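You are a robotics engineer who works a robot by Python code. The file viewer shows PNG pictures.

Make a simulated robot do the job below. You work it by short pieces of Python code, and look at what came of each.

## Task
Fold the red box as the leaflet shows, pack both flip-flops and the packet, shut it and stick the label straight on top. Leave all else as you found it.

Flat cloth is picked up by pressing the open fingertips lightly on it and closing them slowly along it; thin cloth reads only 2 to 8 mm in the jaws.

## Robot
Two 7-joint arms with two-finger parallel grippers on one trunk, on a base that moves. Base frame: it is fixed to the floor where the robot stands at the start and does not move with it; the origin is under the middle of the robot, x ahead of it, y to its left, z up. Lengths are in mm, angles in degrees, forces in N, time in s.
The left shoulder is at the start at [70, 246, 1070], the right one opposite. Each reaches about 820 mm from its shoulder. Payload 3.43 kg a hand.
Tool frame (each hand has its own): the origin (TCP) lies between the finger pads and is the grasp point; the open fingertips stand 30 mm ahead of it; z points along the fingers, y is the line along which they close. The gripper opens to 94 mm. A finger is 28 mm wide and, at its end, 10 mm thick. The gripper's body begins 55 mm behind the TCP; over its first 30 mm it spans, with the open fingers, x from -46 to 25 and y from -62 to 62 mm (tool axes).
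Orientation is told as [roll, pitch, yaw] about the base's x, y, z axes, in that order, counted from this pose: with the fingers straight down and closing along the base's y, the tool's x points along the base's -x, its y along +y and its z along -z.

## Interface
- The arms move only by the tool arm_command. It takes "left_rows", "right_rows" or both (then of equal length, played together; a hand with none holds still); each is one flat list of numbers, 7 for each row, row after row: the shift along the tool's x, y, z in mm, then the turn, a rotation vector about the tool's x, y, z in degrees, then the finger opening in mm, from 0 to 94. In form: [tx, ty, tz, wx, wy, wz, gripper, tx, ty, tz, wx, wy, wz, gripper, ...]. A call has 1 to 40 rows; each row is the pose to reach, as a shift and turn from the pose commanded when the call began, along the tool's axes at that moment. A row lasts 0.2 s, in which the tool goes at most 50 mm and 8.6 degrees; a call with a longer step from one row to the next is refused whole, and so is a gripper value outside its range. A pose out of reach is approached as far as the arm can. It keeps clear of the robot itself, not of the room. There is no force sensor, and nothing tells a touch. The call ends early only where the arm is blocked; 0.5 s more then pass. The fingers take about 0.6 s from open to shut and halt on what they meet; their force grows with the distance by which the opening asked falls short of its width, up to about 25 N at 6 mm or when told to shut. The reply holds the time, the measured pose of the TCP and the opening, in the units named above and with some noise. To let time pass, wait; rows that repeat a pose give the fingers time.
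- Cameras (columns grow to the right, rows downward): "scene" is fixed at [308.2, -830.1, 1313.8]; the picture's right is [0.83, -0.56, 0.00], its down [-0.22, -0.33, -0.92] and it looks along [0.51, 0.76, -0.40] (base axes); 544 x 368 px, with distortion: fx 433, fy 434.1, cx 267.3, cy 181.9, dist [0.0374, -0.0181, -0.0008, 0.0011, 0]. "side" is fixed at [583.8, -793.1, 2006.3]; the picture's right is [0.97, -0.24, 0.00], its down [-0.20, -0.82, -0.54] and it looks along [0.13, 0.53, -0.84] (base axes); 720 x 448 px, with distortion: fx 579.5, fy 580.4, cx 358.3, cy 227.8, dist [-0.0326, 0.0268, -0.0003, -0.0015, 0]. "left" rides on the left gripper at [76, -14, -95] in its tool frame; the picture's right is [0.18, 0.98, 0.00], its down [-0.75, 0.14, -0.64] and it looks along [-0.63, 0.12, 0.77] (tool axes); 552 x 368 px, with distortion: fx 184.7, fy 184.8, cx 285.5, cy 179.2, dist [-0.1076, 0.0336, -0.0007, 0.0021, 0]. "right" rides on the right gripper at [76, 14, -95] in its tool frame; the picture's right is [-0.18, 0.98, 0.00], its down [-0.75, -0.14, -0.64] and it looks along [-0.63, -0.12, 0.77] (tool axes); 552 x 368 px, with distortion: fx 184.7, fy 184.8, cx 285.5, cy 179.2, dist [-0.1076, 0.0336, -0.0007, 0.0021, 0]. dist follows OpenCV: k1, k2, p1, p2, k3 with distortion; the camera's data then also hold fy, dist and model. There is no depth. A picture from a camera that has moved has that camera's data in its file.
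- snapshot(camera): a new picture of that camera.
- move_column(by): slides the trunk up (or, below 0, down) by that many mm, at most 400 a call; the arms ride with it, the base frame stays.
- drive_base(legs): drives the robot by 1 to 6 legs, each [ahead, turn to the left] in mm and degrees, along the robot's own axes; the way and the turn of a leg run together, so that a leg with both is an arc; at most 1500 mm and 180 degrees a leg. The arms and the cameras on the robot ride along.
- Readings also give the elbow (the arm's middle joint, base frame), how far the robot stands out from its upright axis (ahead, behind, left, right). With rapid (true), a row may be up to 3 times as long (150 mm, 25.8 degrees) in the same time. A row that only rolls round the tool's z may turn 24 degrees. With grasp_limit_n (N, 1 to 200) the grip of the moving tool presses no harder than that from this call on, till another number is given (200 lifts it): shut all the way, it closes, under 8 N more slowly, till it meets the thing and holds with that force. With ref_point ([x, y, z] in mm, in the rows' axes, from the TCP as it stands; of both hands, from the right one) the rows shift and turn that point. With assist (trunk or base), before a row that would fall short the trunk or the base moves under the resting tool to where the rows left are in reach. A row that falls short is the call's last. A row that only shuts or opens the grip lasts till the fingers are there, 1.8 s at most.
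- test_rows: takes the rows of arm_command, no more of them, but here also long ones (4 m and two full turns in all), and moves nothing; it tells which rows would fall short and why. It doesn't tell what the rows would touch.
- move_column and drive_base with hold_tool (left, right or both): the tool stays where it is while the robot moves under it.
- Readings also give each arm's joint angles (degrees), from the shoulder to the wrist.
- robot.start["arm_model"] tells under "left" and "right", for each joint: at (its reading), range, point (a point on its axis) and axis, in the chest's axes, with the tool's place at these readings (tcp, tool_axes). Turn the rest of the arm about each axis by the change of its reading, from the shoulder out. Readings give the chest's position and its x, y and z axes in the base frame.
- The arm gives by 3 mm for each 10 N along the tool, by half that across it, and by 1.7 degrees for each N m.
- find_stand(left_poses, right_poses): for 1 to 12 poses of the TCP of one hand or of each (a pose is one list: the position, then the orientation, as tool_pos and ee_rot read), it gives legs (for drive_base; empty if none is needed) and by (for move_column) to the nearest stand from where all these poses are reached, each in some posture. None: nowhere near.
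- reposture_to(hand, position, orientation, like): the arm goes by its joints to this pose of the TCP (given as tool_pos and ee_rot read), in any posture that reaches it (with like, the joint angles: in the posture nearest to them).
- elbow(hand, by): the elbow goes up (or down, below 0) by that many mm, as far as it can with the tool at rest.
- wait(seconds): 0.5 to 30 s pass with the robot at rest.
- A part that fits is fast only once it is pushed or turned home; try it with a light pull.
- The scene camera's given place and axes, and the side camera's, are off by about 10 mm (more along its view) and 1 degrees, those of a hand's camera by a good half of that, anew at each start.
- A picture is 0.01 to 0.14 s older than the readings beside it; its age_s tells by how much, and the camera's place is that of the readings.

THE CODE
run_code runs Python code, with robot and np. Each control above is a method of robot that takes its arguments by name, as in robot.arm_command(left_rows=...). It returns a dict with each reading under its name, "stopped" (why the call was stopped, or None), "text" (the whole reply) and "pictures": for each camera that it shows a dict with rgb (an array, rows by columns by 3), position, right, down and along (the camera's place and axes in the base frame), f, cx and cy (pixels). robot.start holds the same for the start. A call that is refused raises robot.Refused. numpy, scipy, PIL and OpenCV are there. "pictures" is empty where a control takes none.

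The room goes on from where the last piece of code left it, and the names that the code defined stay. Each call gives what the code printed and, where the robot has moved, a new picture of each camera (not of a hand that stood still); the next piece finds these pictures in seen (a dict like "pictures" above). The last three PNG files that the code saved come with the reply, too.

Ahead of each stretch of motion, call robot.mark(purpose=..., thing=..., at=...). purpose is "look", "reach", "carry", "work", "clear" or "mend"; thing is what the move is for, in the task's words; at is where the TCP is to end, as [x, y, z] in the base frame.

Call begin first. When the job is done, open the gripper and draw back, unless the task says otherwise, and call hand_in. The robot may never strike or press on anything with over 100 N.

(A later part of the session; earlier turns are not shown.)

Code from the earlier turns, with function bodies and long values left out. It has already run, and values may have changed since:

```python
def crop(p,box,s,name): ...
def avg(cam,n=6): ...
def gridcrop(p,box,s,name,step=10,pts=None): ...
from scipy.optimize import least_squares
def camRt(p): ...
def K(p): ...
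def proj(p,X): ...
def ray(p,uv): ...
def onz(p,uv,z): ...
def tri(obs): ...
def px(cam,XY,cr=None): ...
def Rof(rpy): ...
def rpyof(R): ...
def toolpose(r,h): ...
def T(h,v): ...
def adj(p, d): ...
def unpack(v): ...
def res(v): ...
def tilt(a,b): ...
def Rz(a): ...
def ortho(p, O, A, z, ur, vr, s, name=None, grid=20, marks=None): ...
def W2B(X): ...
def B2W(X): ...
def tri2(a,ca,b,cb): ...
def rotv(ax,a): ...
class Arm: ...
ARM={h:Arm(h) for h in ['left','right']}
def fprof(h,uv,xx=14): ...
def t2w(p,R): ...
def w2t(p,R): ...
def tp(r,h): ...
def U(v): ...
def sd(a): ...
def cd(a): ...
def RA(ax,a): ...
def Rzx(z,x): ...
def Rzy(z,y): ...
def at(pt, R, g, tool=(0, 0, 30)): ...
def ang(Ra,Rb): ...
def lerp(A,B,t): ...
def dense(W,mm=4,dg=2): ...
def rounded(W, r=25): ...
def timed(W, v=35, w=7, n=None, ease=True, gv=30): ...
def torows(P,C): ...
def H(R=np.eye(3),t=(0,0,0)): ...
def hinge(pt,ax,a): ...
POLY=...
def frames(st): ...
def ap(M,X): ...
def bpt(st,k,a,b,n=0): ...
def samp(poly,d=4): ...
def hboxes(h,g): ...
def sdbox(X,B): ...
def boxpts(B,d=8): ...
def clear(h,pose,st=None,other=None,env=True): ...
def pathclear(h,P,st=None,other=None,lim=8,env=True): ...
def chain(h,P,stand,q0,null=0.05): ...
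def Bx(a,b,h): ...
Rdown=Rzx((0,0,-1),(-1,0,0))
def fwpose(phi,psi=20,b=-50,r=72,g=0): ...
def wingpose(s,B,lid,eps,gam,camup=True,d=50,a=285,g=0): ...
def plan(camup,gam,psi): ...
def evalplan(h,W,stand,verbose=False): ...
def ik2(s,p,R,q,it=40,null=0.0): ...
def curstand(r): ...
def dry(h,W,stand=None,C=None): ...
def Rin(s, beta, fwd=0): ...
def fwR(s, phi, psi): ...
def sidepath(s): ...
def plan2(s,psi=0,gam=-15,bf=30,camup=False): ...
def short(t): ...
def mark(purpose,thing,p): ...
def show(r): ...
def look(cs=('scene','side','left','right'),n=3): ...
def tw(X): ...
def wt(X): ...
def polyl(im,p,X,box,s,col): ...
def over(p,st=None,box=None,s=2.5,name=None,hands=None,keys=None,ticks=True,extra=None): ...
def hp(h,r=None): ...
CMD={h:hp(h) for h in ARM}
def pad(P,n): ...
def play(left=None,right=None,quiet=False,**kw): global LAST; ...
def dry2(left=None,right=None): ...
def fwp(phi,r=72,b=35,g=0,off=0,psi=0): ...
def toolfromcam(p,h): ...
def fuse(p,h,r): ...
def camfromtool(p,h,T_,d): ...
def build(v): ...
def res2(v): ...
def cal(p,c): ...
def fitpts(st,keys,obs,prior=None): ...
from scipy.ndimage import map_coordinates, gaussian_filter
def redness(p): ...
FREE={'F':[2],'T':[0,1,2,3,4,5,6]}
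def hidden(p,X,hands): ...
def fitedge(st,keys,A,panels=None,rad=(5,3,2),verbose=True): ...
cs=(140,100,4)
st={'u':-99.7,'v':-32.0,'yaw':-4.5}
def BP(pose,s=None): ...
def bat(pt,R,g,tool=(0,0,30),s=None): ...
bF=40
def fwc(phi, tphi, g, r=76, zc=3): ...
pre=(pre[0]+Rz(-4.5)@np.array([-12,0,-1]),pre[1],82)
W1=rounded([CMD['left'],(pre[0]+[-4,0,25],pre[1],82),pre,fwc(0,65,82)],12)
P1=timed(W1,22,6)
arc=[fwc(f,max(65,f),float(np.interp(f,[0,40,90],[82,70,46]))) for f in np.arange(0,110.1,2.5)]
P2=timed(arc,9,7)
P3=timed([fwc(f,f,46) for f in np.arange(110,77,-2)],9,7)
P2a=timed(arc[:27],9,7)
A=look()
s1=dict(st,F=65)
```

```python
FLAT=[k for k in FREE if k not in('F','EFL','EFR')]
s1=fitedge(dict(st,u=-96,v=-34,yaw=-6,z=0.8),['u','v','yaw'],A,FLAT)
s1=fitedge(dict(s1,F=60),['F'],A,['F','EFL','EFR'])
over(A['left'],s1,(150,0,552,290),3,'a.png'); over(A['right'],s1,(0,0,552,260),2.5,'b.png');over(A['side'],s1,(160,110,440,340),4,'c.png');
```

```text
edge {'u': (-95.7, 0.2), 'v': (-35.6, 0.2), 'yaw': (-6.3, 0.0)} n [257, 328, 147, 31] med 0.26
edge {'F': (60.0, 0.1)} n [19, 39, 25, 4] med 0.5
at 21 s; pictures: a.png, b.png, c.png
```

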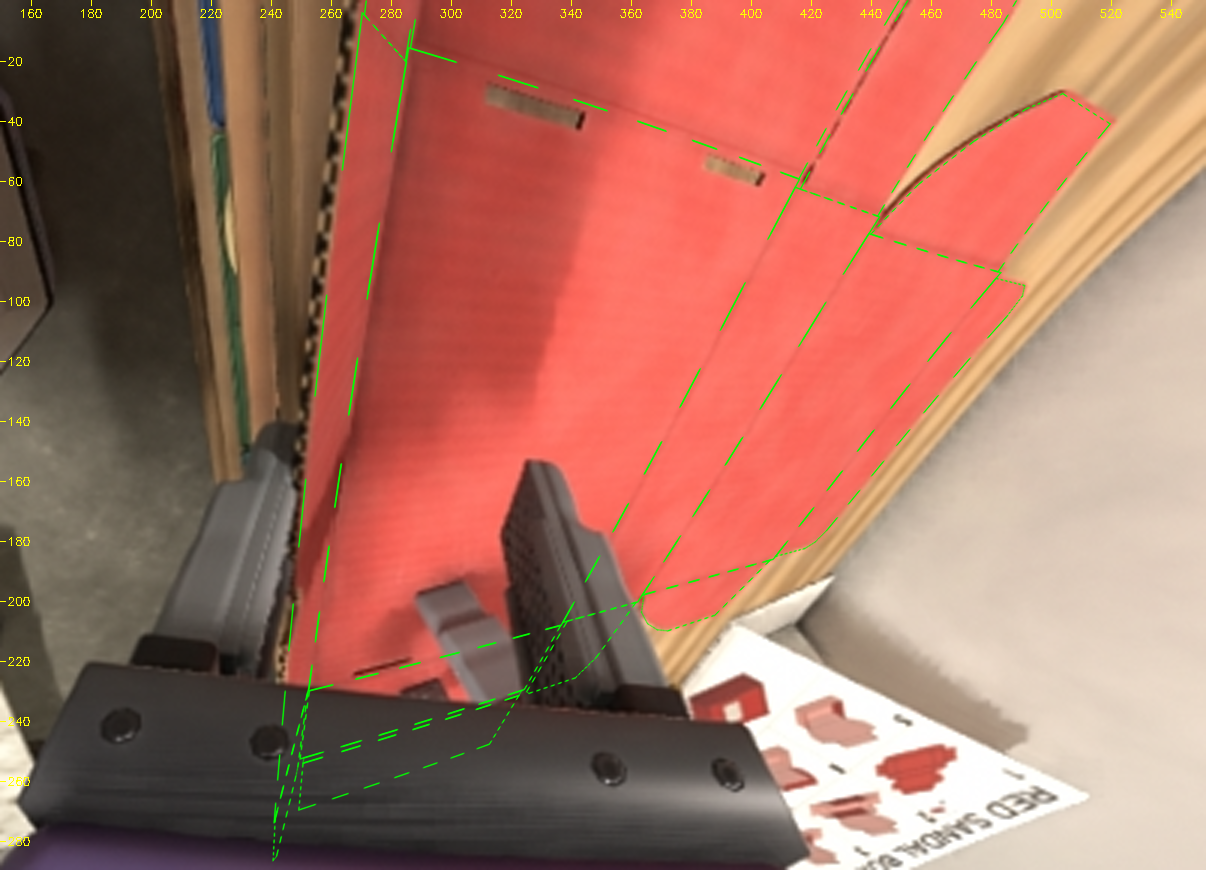

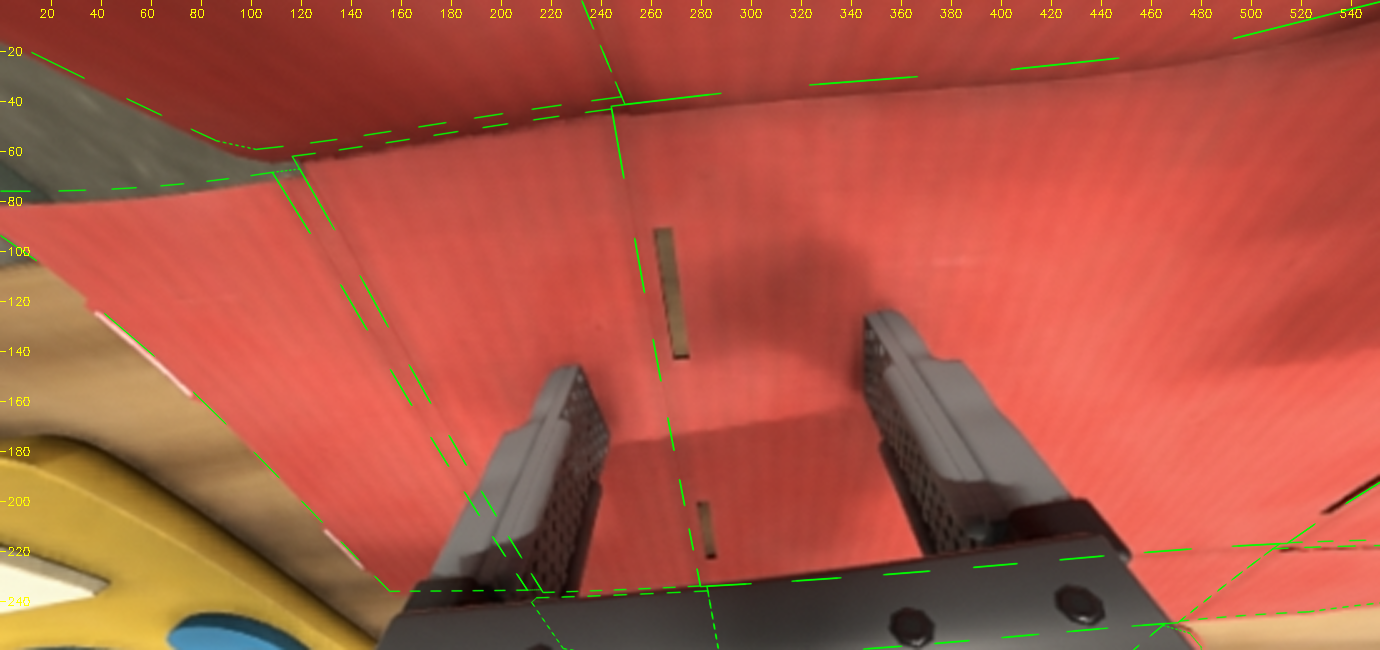

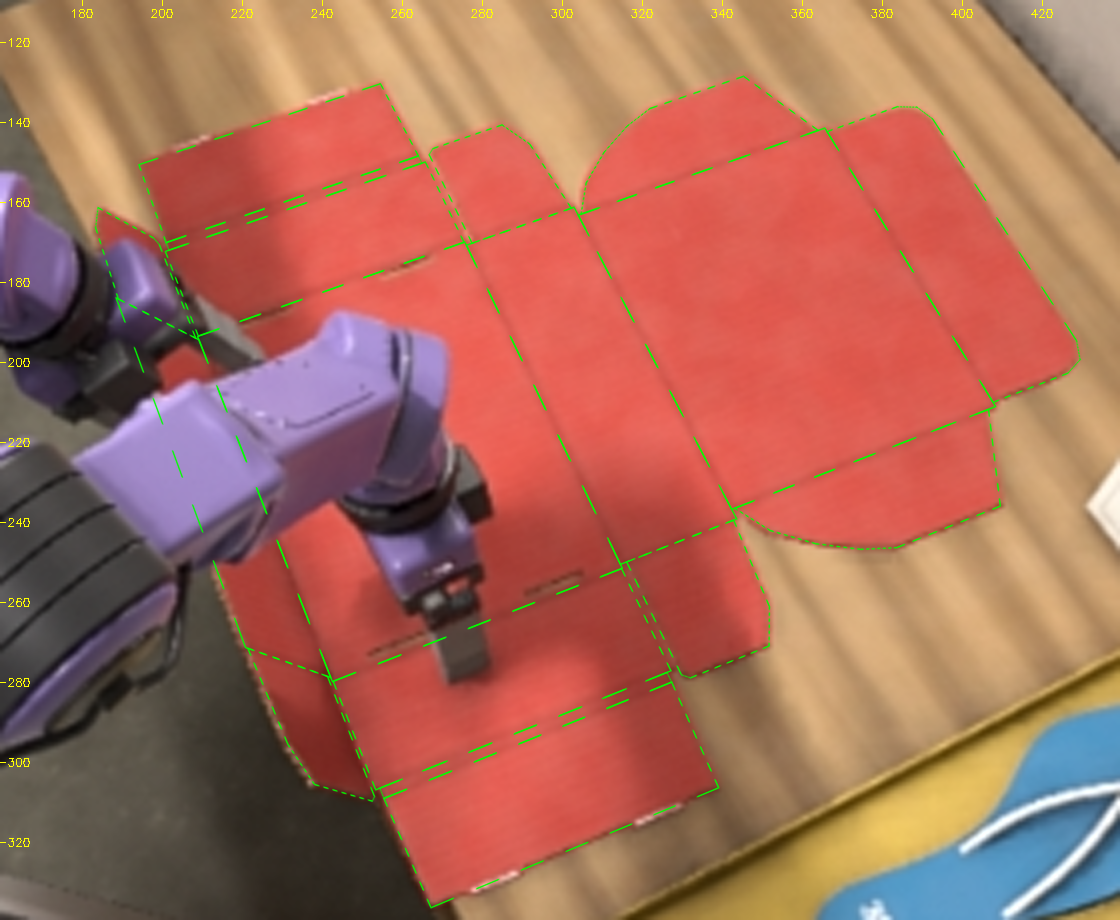

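```python
st=dict(s1); 
arc=[CMD['left']]+[fwc(f,f,float(np.interp(f,[0,40,90],[82,70,46])),r=75.5,zc=2) for f in np.arange(70,110.1,2.5)]
P2=timed(arc,9,7); P3=timed([fwc(f,f,46,r=75.5,zc=2) for f in np.arange(110,77,-2)],9,7)
mark('work','front wall of the red box',P2[-1][0]); r=play(left=P2)
Aov=look(('left','side','scene'),2); s2_=fitedge(dict(st),['u','v','yaw'],Aov,FLAT); s2_=fitedge(dict(s2_,F=108),['F'],Aov,['F','EFL','EFR'])
over(Aov['scene'],s2_,(20,150,320,340),4,'c.png')
r=play(left=P3)
A=look(); s1=dict(s2_,F=85)
over(A['left'],s1,(150,0,552,290),3,'a.png'); over(A['scene'],s1,(20,150,320,340),4,'b.png');
```

```text
left [-136.5    7.5   69.8] err [-1.6 -1.5  3.5] [-0.1  0.2 -0.2] g 46.7 q [110, 21, 64, 88, -21, -103, -7]
right [-130.4 -151.1   33.2] err [ 0.6 -1.1  4.9] [-0.  -0.5 -0.6] g 80.1 q [137, 7, 31, 105, -25, -52, 62]
t 23.2 chest z 1069.4
edge {'u': (-95.0, 0.2), 'v': (-36.1, 0.3), 'yaw': (-6.7, 0.1)} n [3, 315, 274] med 0.26
edge {'F': (109.1, 0.1)} n [28, 47, 64] med 0.75
left [-177.4   13.2   82.9] err [-1.  -0.3  1.5] [ 0.   0.3 -0. ] g 45.7 q [121, 33, 64, 122, -61, -80, 12]
right [-130.4 -151.1   33.2] err [ 0.6 -1.1  4.9] [-0.  -0.5 -0.6] g 80.1 q [137, 7, 31, 106, -24, -52, 62]
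t 24.9 chest z 1069.0
at 25 s; pictures: scene, left, side, c.png, a.png, b.png
```

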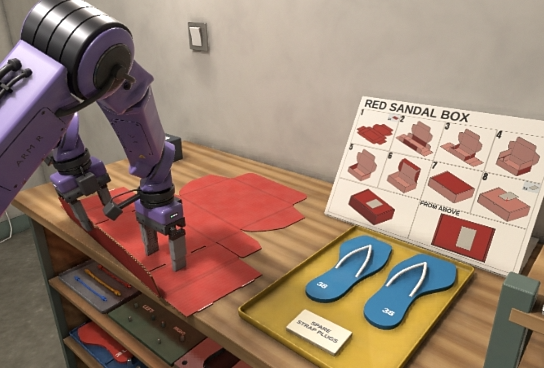

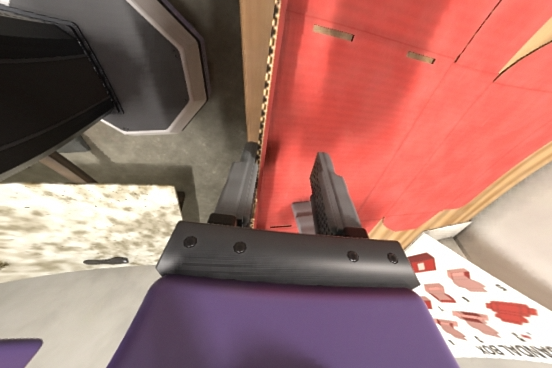

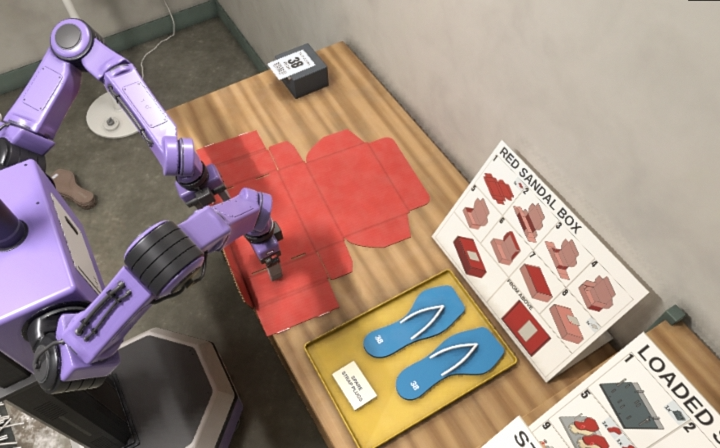

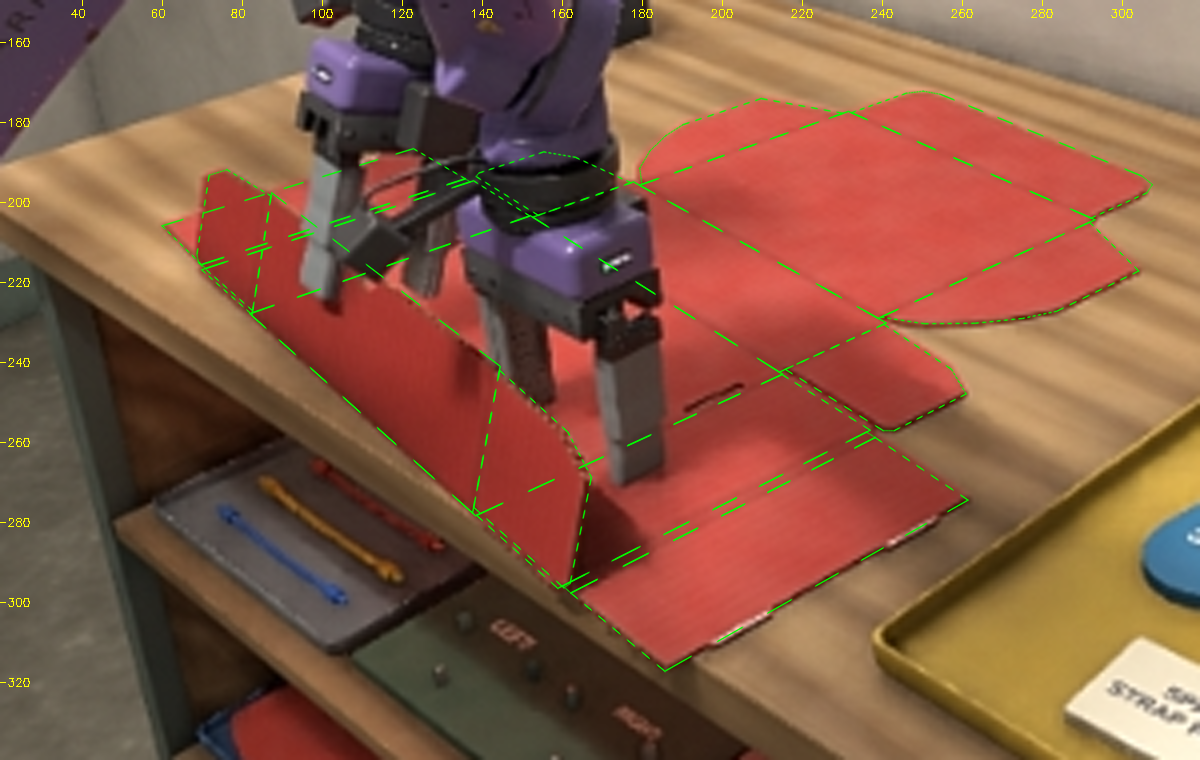

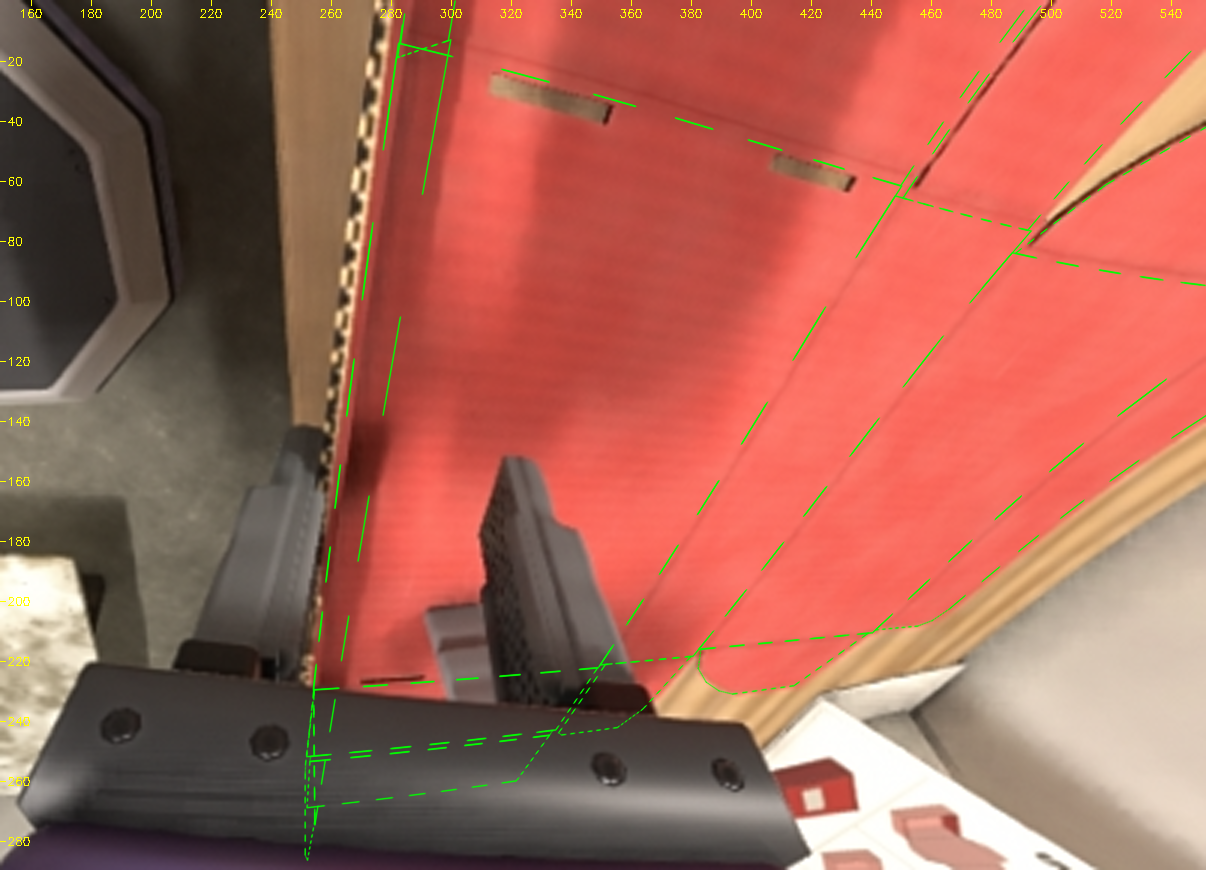

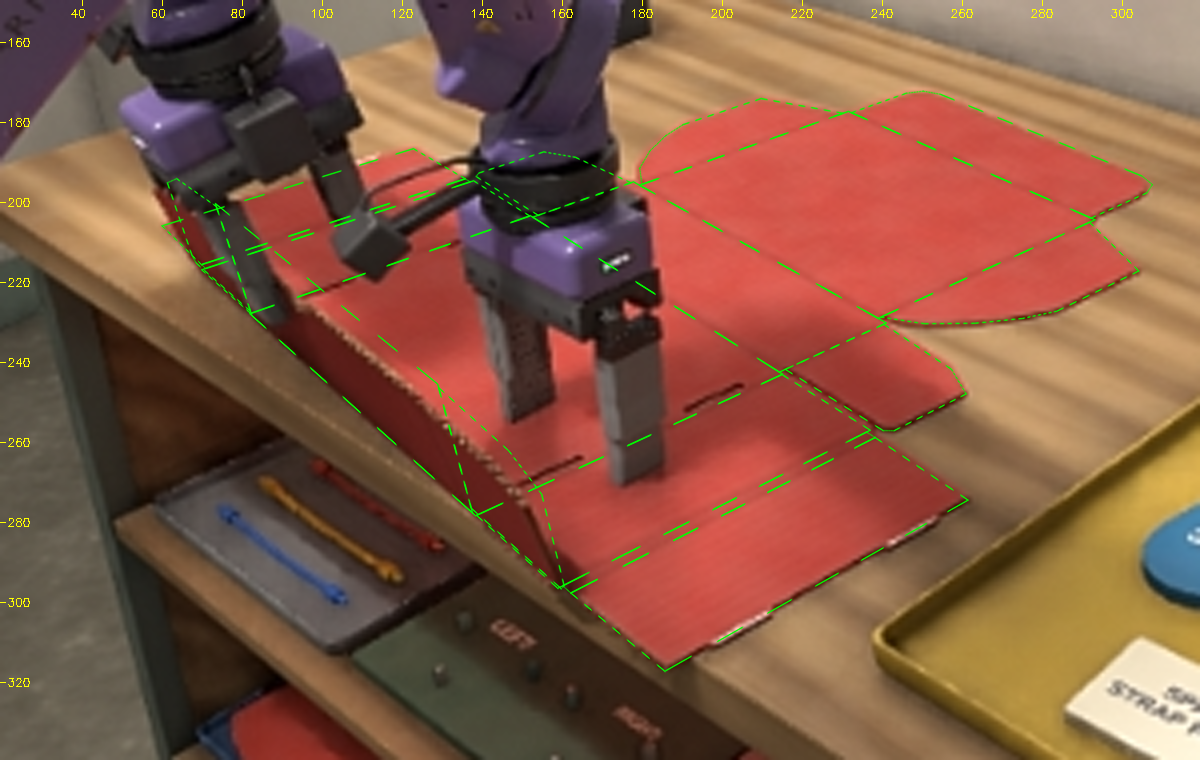

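```python
st=dict(s2_)
P3=timed([CMD['left']]+[fwc(f,max(f,68),float(np.interp(f,[45,78],[62,46])),r=75.5,zc=2) for f in np.arange(74,47,-2)],9,7)
mark('look','front wall of the red box',P3[-1][0]); r=play(left=P3)
A=look(); s1=dict(st,F=60)
over(A['left'],s1,(150,0,552,290),3,'a.png'); over(A['scene'],s1,(20,150,320,340),4,'b.png');
```

```text
left [-205.    16.9   70.5] err [-0.5 -0.1  0.9] [ 0.1  0.4 -0. ] g 61.1 q [124, 34, 61, 134, -77, -77, 26]
right [-130.4 -151.1   33.2] err [ 0.6 -1.1  4.9] [-0.  -0.5 -0.5] g 80.1 q [137, 7, 31, 106, -24, -52, 62]
t 27.0 chest z 1068.6
at 27 s; pictures: scene, left, side, a.png, b.png
```

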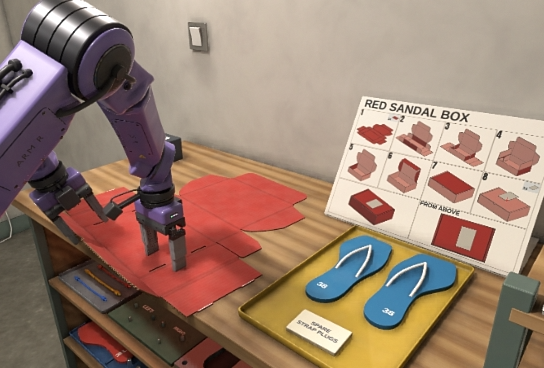

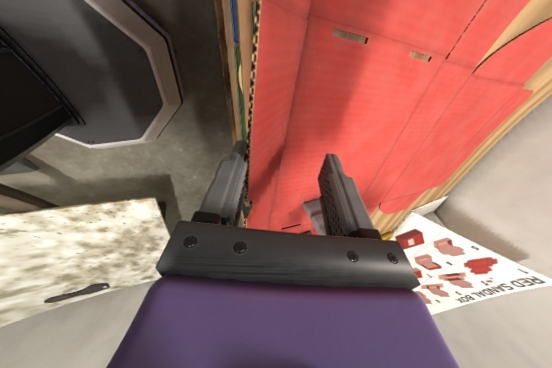

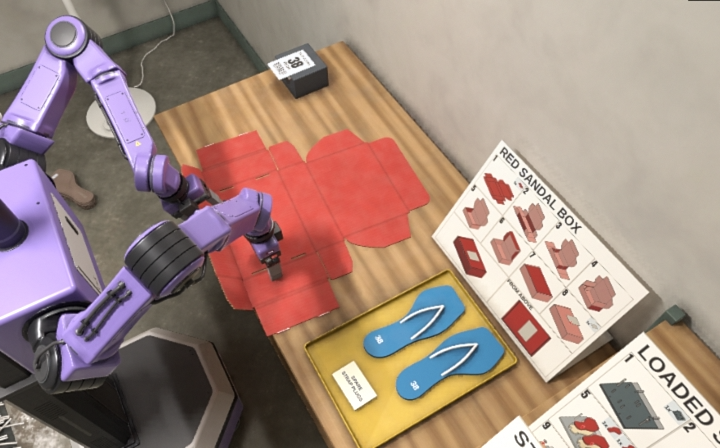

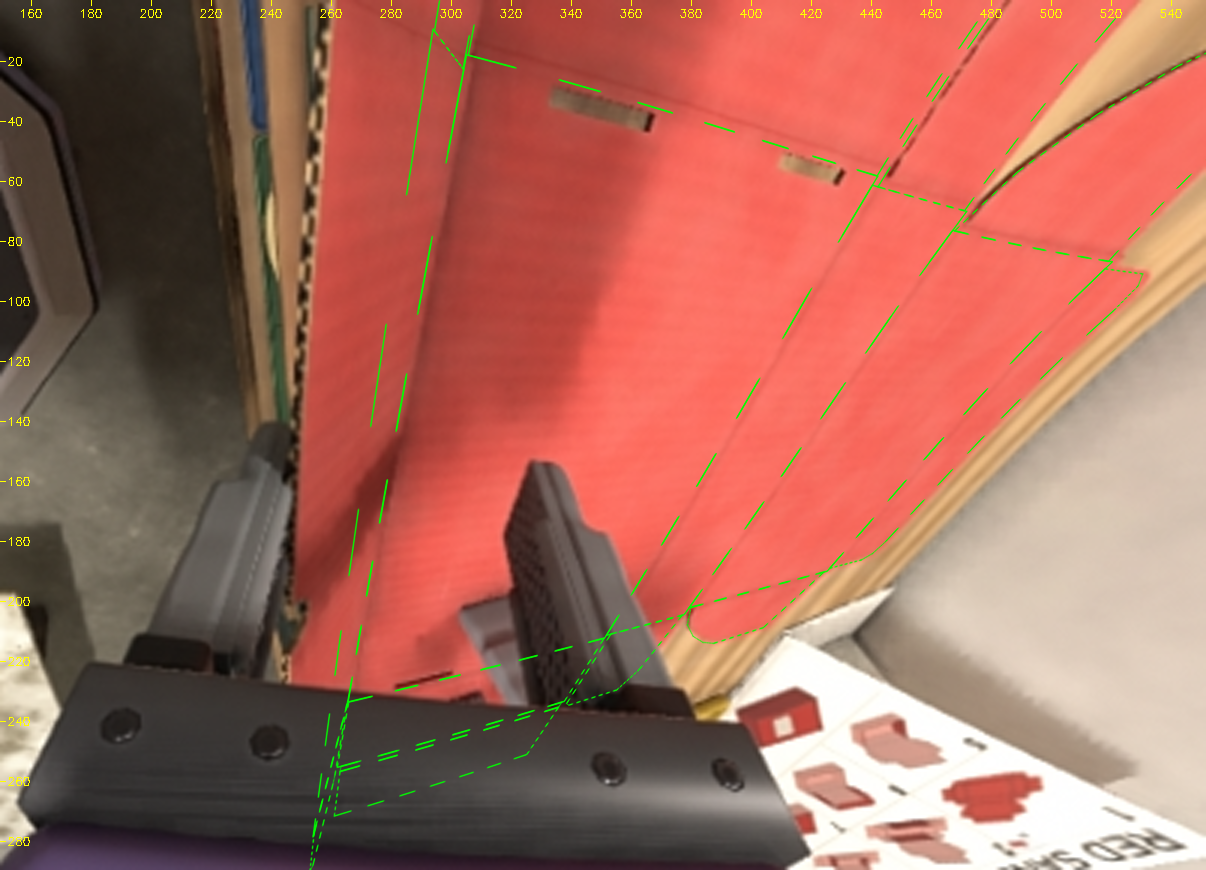

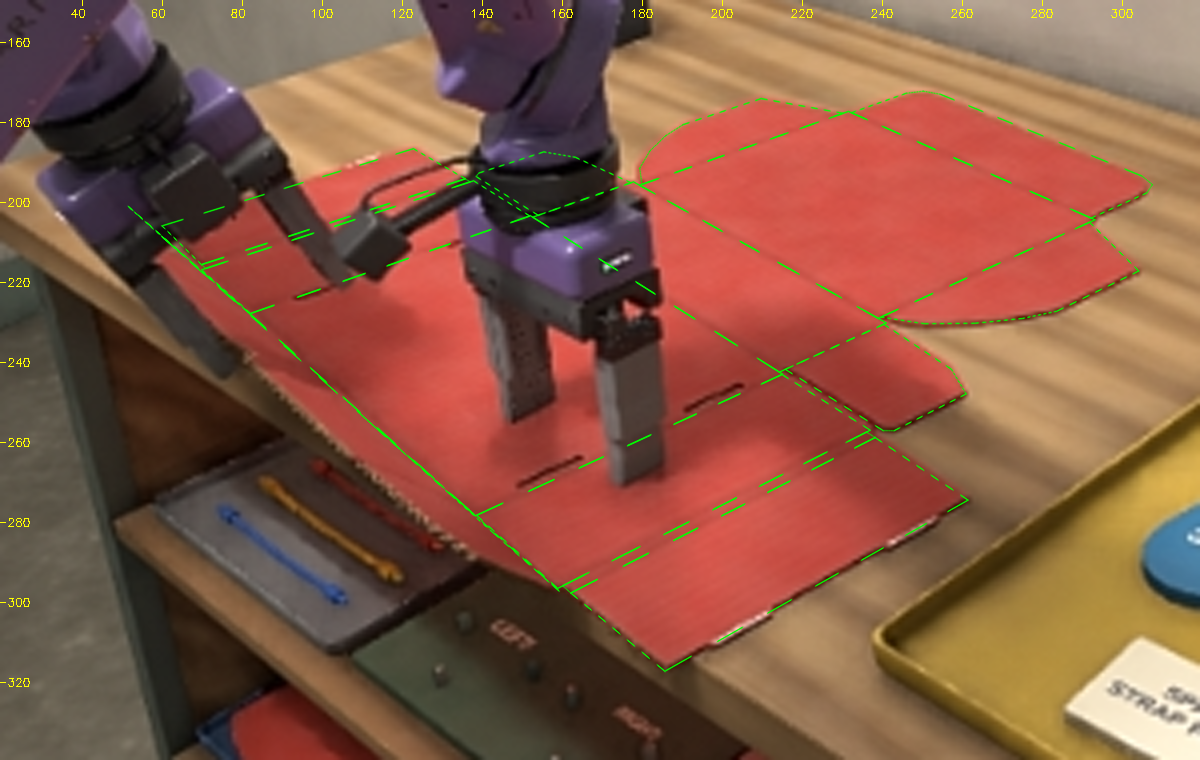

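```python
s1=fitedge(dict(st,F=47),['F'],A,['F','EFL','EFR'])
over(A['left'],None,(205,110,285,240),8,'a.png',[hp('left')]); over(A['scene'],s1,(40,190,170,310),8,'b.png',[hp('left')],keys=['F','EFR','EFL'])
pathclear('left',[hp('left')],s1,lim=10)
```

```text
edge {'F': (49.4, 0.1)} n [58, 36, 20, 3] med 0.26
left 1 clear: fin-/F 2.5@0, tip-/F 2.7@0
at 27 s; pictures: a.png, b.png
```

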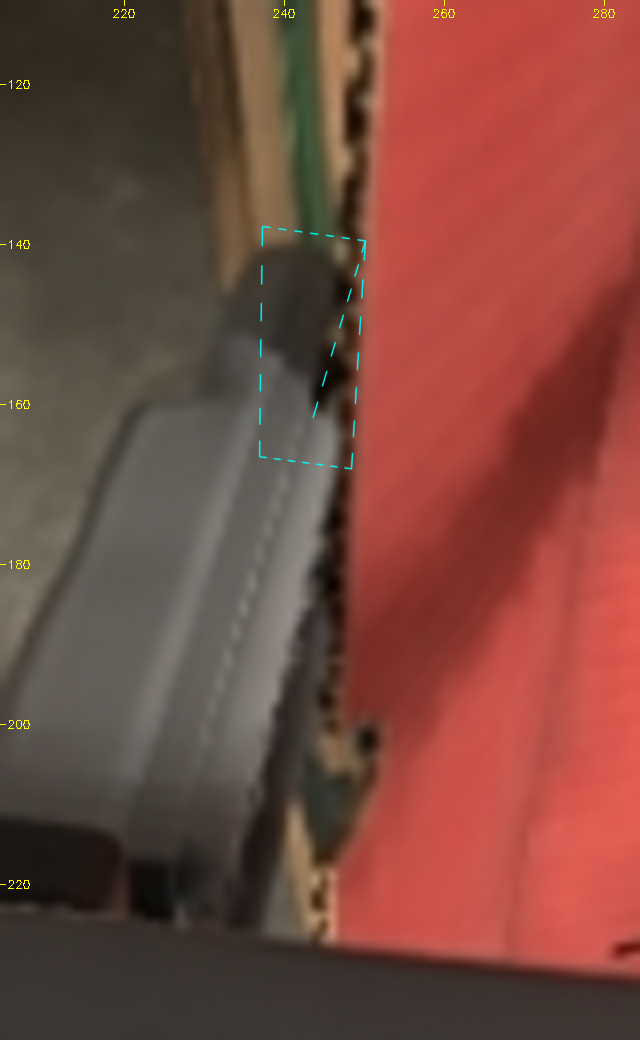

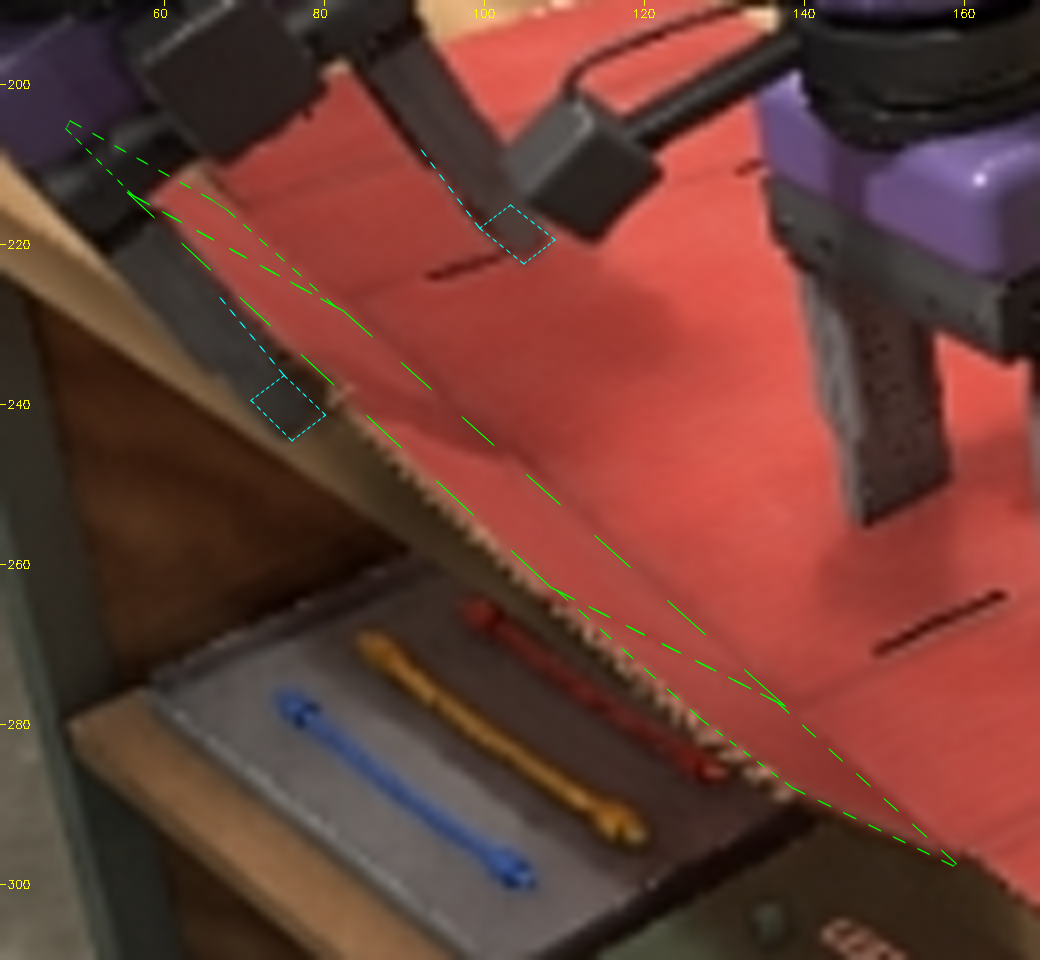

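```python
P3=timed([CMD['left']]+[fwc(f,float(np.interp(f,[30,48],[65,68])),float(np.interp(f,[10,45],[78,62])),r=76.5,zc=2) for f in np.arange(44,15,-2)],9,7)
mark('look','front wall of the red box',P3[-1][0]); r=play(left=P3)
A=look()
def scanF(key,vals,panels,s0,A):
    red={c:redness(p) for c,p in A.items()}; out=[]
    for v in vals:
        M=frames(dict(s0,**{key:v})); sc=0
        for k in panels:
            Q=np.array(POLY[k],float); cen=Q.mean(0)
            for i in FREE[k]:
                a,b=Q[i],Q[(i+1)%len(Q)]; L=np.linalg.norm(b-a); n=np.array([b[1]-a[1],a[0]-b[0]])/L
                if n@((a+b)/2-cen)<0: n=-n
                X=np.linspace(a,b,max(2,int(L/6)))
                for c,p in A.items():
                    uv=proj(p,tw(ap(M[k],np.c_[X,np.zeros(len(X))]))); t=uv[-1]-uv[0]; nn=np.array([t[1],-t[0]])/(np.linalg.norm(t)+1e-9)
                    un=proj(p,tw(ap(M[k],np.c_[X+n,np.zeros(len(X))])))-uv; nn=nn*np.sign(un.mean(0)@nn)
                    f=lambda q:map_coordinates(red[c],[q[:,1],q[:,0]],order=1,mode='nearest')
                    sc+=np.clip(f(uv-1.5*nn)-f(uv+1.5*nn),0,0.3).sum()
        out.append(sc)
    return vals[int(np.argmax(out))]
f0=scanF('F',np.arange(0,60,1.5),['F','EFR','EFL'],st,A); s1=fitedge(dict(st,F=f0),['F'],A,['F','EFL','EFR'])
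over(A['left'],s1,(150,0,552,290),3,'a.png'); over(A['scene'],s1,(20,150,320,340),4,'b.png'); pathclear('left',[hp('left')],s1,lim=40)
```

```text
left [-221.2   17.8   37.1] err [-0.2 -1.1 -1.7] [-0.2 -0.1 -0.1] g 75.0 q [121, 32, 57, 139, -89, -76, 36]
right [-130.4 -151.1   33.2] err [ 0.6 -1.1  4.9] [-0.  -0.5 -0.5] g 80.1 q [137, 7, 31, 106, -24, -52, 62]
t 28.5 chest z 1069.4
edge {'F': (48.3, 0.1)} n [60, 61, 21, 5] med 0.49
left 1 clear: tip+/F 19.6@0, tip+/base 23.1@0, tip+/table 25.8@0, fin+/F 27.3@0, body/F 31.2@0, fin-/F 36.8@0, tip-/table 38.6@0
at 28 s; pictures: scene, left, side, a.png, b.png
```

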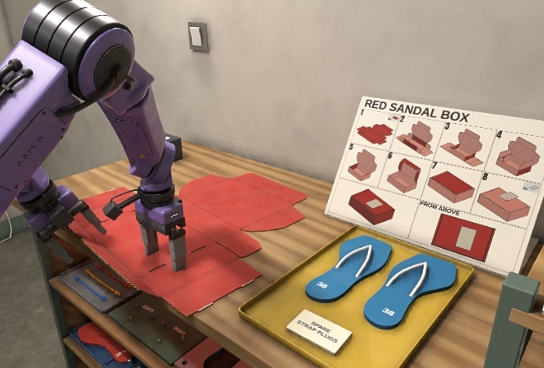

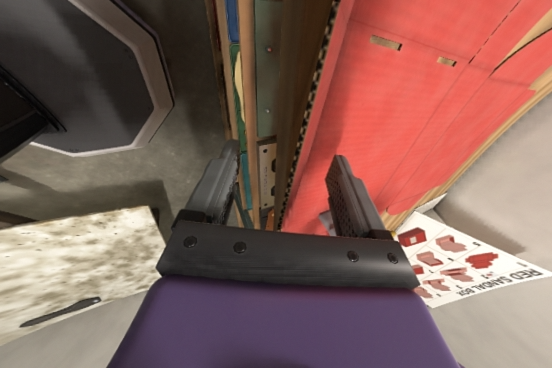

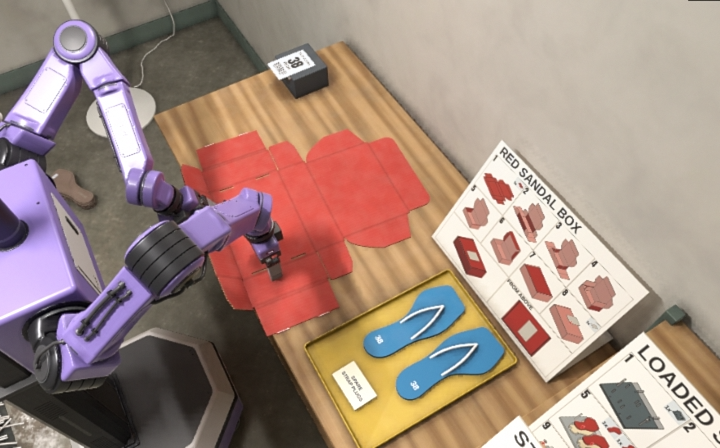

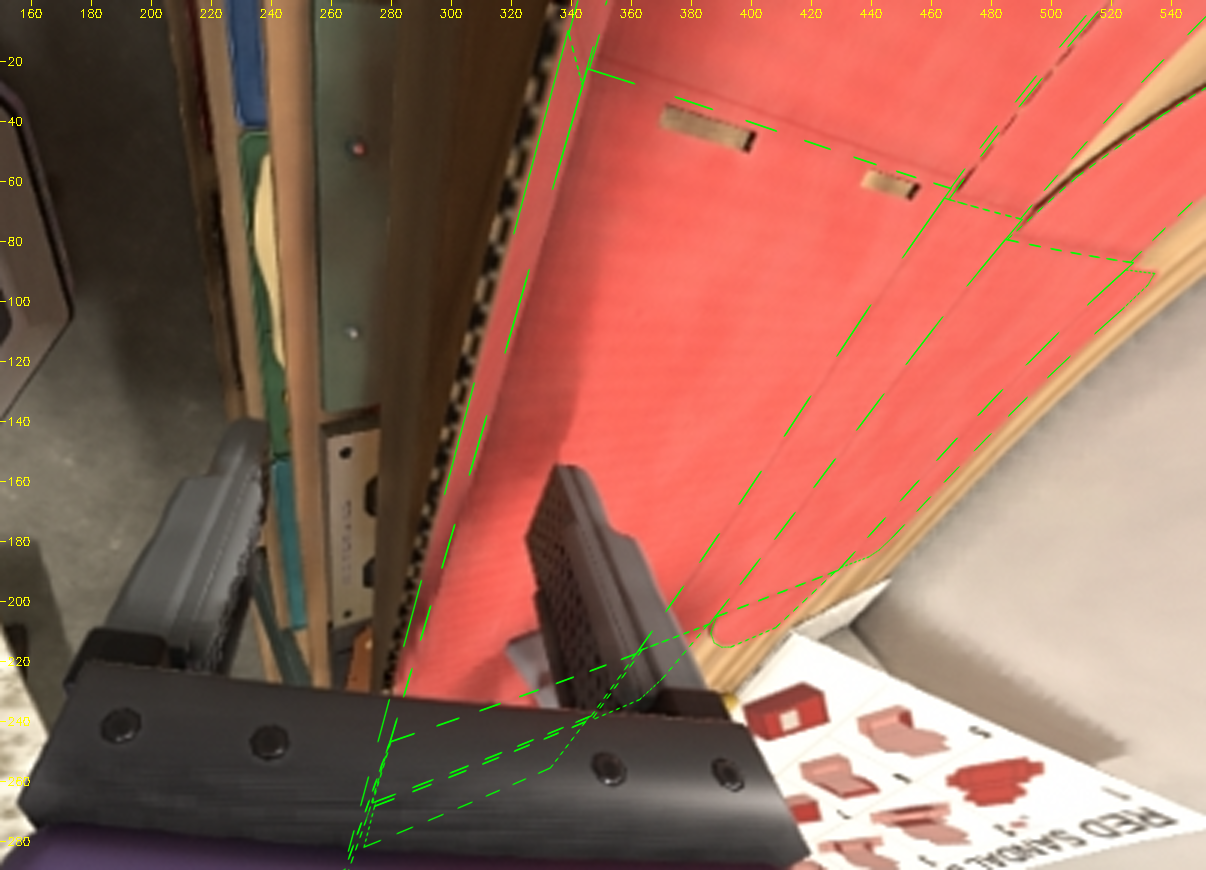

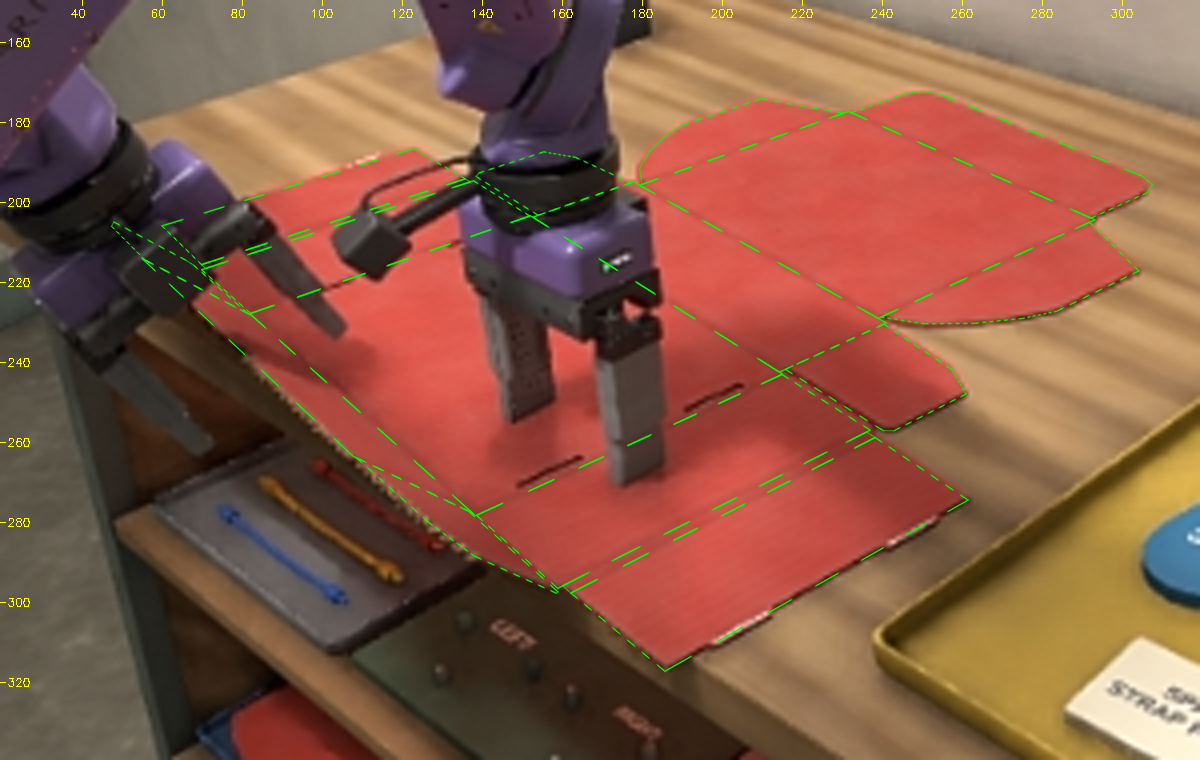

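```python
st=dict(st,F=48)
Rh=bat((45,-88,-1.7),Rdown,80)
up=(CMD['right'][0]+[0,0,14],CMD['right'][1],80); up2=(Rh[0]+[0,0,14],Rh[1],80)
PRm=timed(rounded([CMD['right'],up,up2,Rh],10),20,6)
def fwd(phi,r=55,g=46,tphi=90):  # near fingertip's inner corner presses on the wall's outer face
    e=np.array([-cd(phi),0,sd(phi)]); n=np.array([sd(phi),0,cd(phi)])
    return bat(np.array([-91,bF,1])+r*e-n*1.2,fwR(1,tphi,0),g,(0,-g/2,30))
a1=[fwc(f,65,float(np.interp(f,[10,45],[78,62])),r=76.5,zc=2) for f in np.arange(16,45,2)]
PLm=timed([CMD['left']]+a1,9,7,n=len(PRm))
a2=[a1[-1]]+[fwc(f,f if f>65 else 65,float(np.interp(f,[45,90],[62,46])),r=75.5,zc=4) for f in np.arange(48,90,2)]+[fwd(f,r=50,tphi=min(f,100)) for f in np.arange(90,150.1,2)]
P2=timed(a2,10,7); P3=timed([fwd(f,r=50,tphi=min(f,100)) for f in np.arange(150,61,-2)],12,8)
print(len(PRm),len(P2),len(P3),dry2(PLm+P2,PRm))
Fs=np.arange(90,150.1,10); pathclear('left',[fwd(f,r=50,tphi=min(f,100)) for f in Fs],[dict(st,F=f) for f in Fs],Rh,lim=20)
pathclear('right',[Rh]*3,[dict(st,F=f) for f in (90,150,178)],lim=40,env=False)
```

```text
7 14 10 every row is in reach
left 7 clear: tip-/F 0.1@1, fin-/F 0.6@1, tip+/base 14.6@6, tip+/table 17.3@6
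right 3 clear: tip-/base -4.5@0, tip+/base -4.0@2, tip-/SR -2.0@2, fin+/base 22.5@0, fin-/base 22.5@0, fin-/SR 22.5@0, tip+/B 31.0@0, tip-/B 31.0@2, tip-/EBR 35.0@0, fin+/B 38.7@0, fin-/B 38.7@0
at 28 s; pictures: scene, side
```

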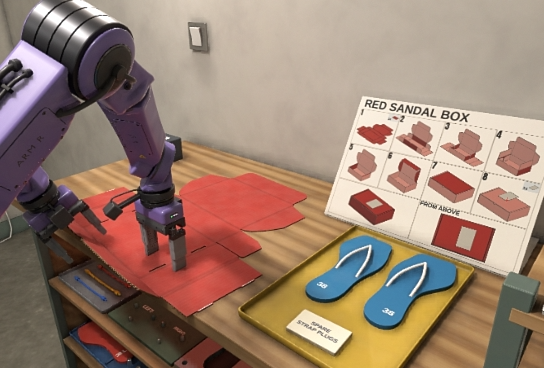

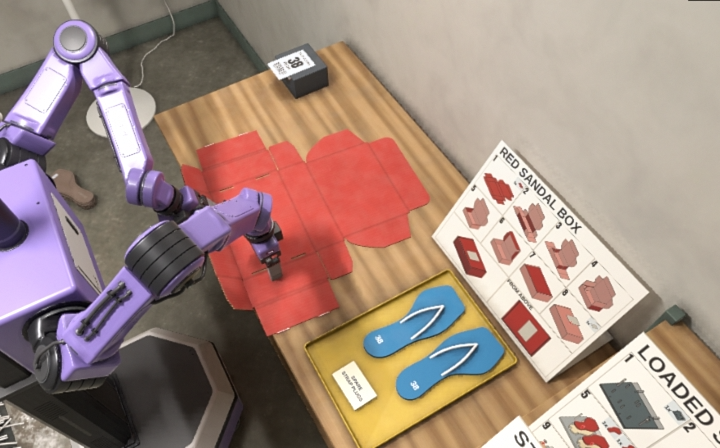

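```python
mark('reach','floor of the red box',Rh[0]); play(PLm,PRm)
mark('work','front wall of the red box',P2[-1][0]); r=play(left=P2)
A=look(); s1=fitedge(dict(st),['u','v','yaw'],A,['WL','WR','T','EBL','EBR','IR','IL']); s1=dict(s1,F=150)
over(A['left'],s1,(100,0,552,290),2.7,'a.png',keys=['F','EFL','EFR','base']); over(A['scene'],s1,(20,150,320,340),4,'b.png',keys=['F','EFL','EFR','base']);
```

```text
left [-209.1   17.2   68.8] err [-0.3 -0.3  0.4] [-0.2 -0.1 -0.1] g 63.2 q [124, 34, 60, 137, -82, -77, 31]
right [ -60.4 -129.2   31.8] err [ 0.2 -0.4  3.5] [-0.  -0.1 -0.1] g 80.0 q [128, 2, 32, 85, -16, -61, 63]
t 30.8 chest z 1070.1
left [-113.9    4.8   57.8] err [-3.2 -1.1  5.2] [-0.2  0.9 -0. ] g 47.5 q [110, 22, 64, 90, -33, -94, -9]
right [ -60.2 -129.1   31.9] err [ 0.4 -0.3  3.6] [-0.  -0.4 -0.2] g 80.1 q [127, 1, 31, 85, -16, -61, 63]
t 34.1 chest z 1070.5
edge {'u': (-93.1, 0.2), 'v': (-36.2, 0.2), 'yaw': (-7.1, 0.1)} n [237, 288, 14, 35] med 0.26
at 35 s; pictures: scene, right, left, side, a.png, b.png
```

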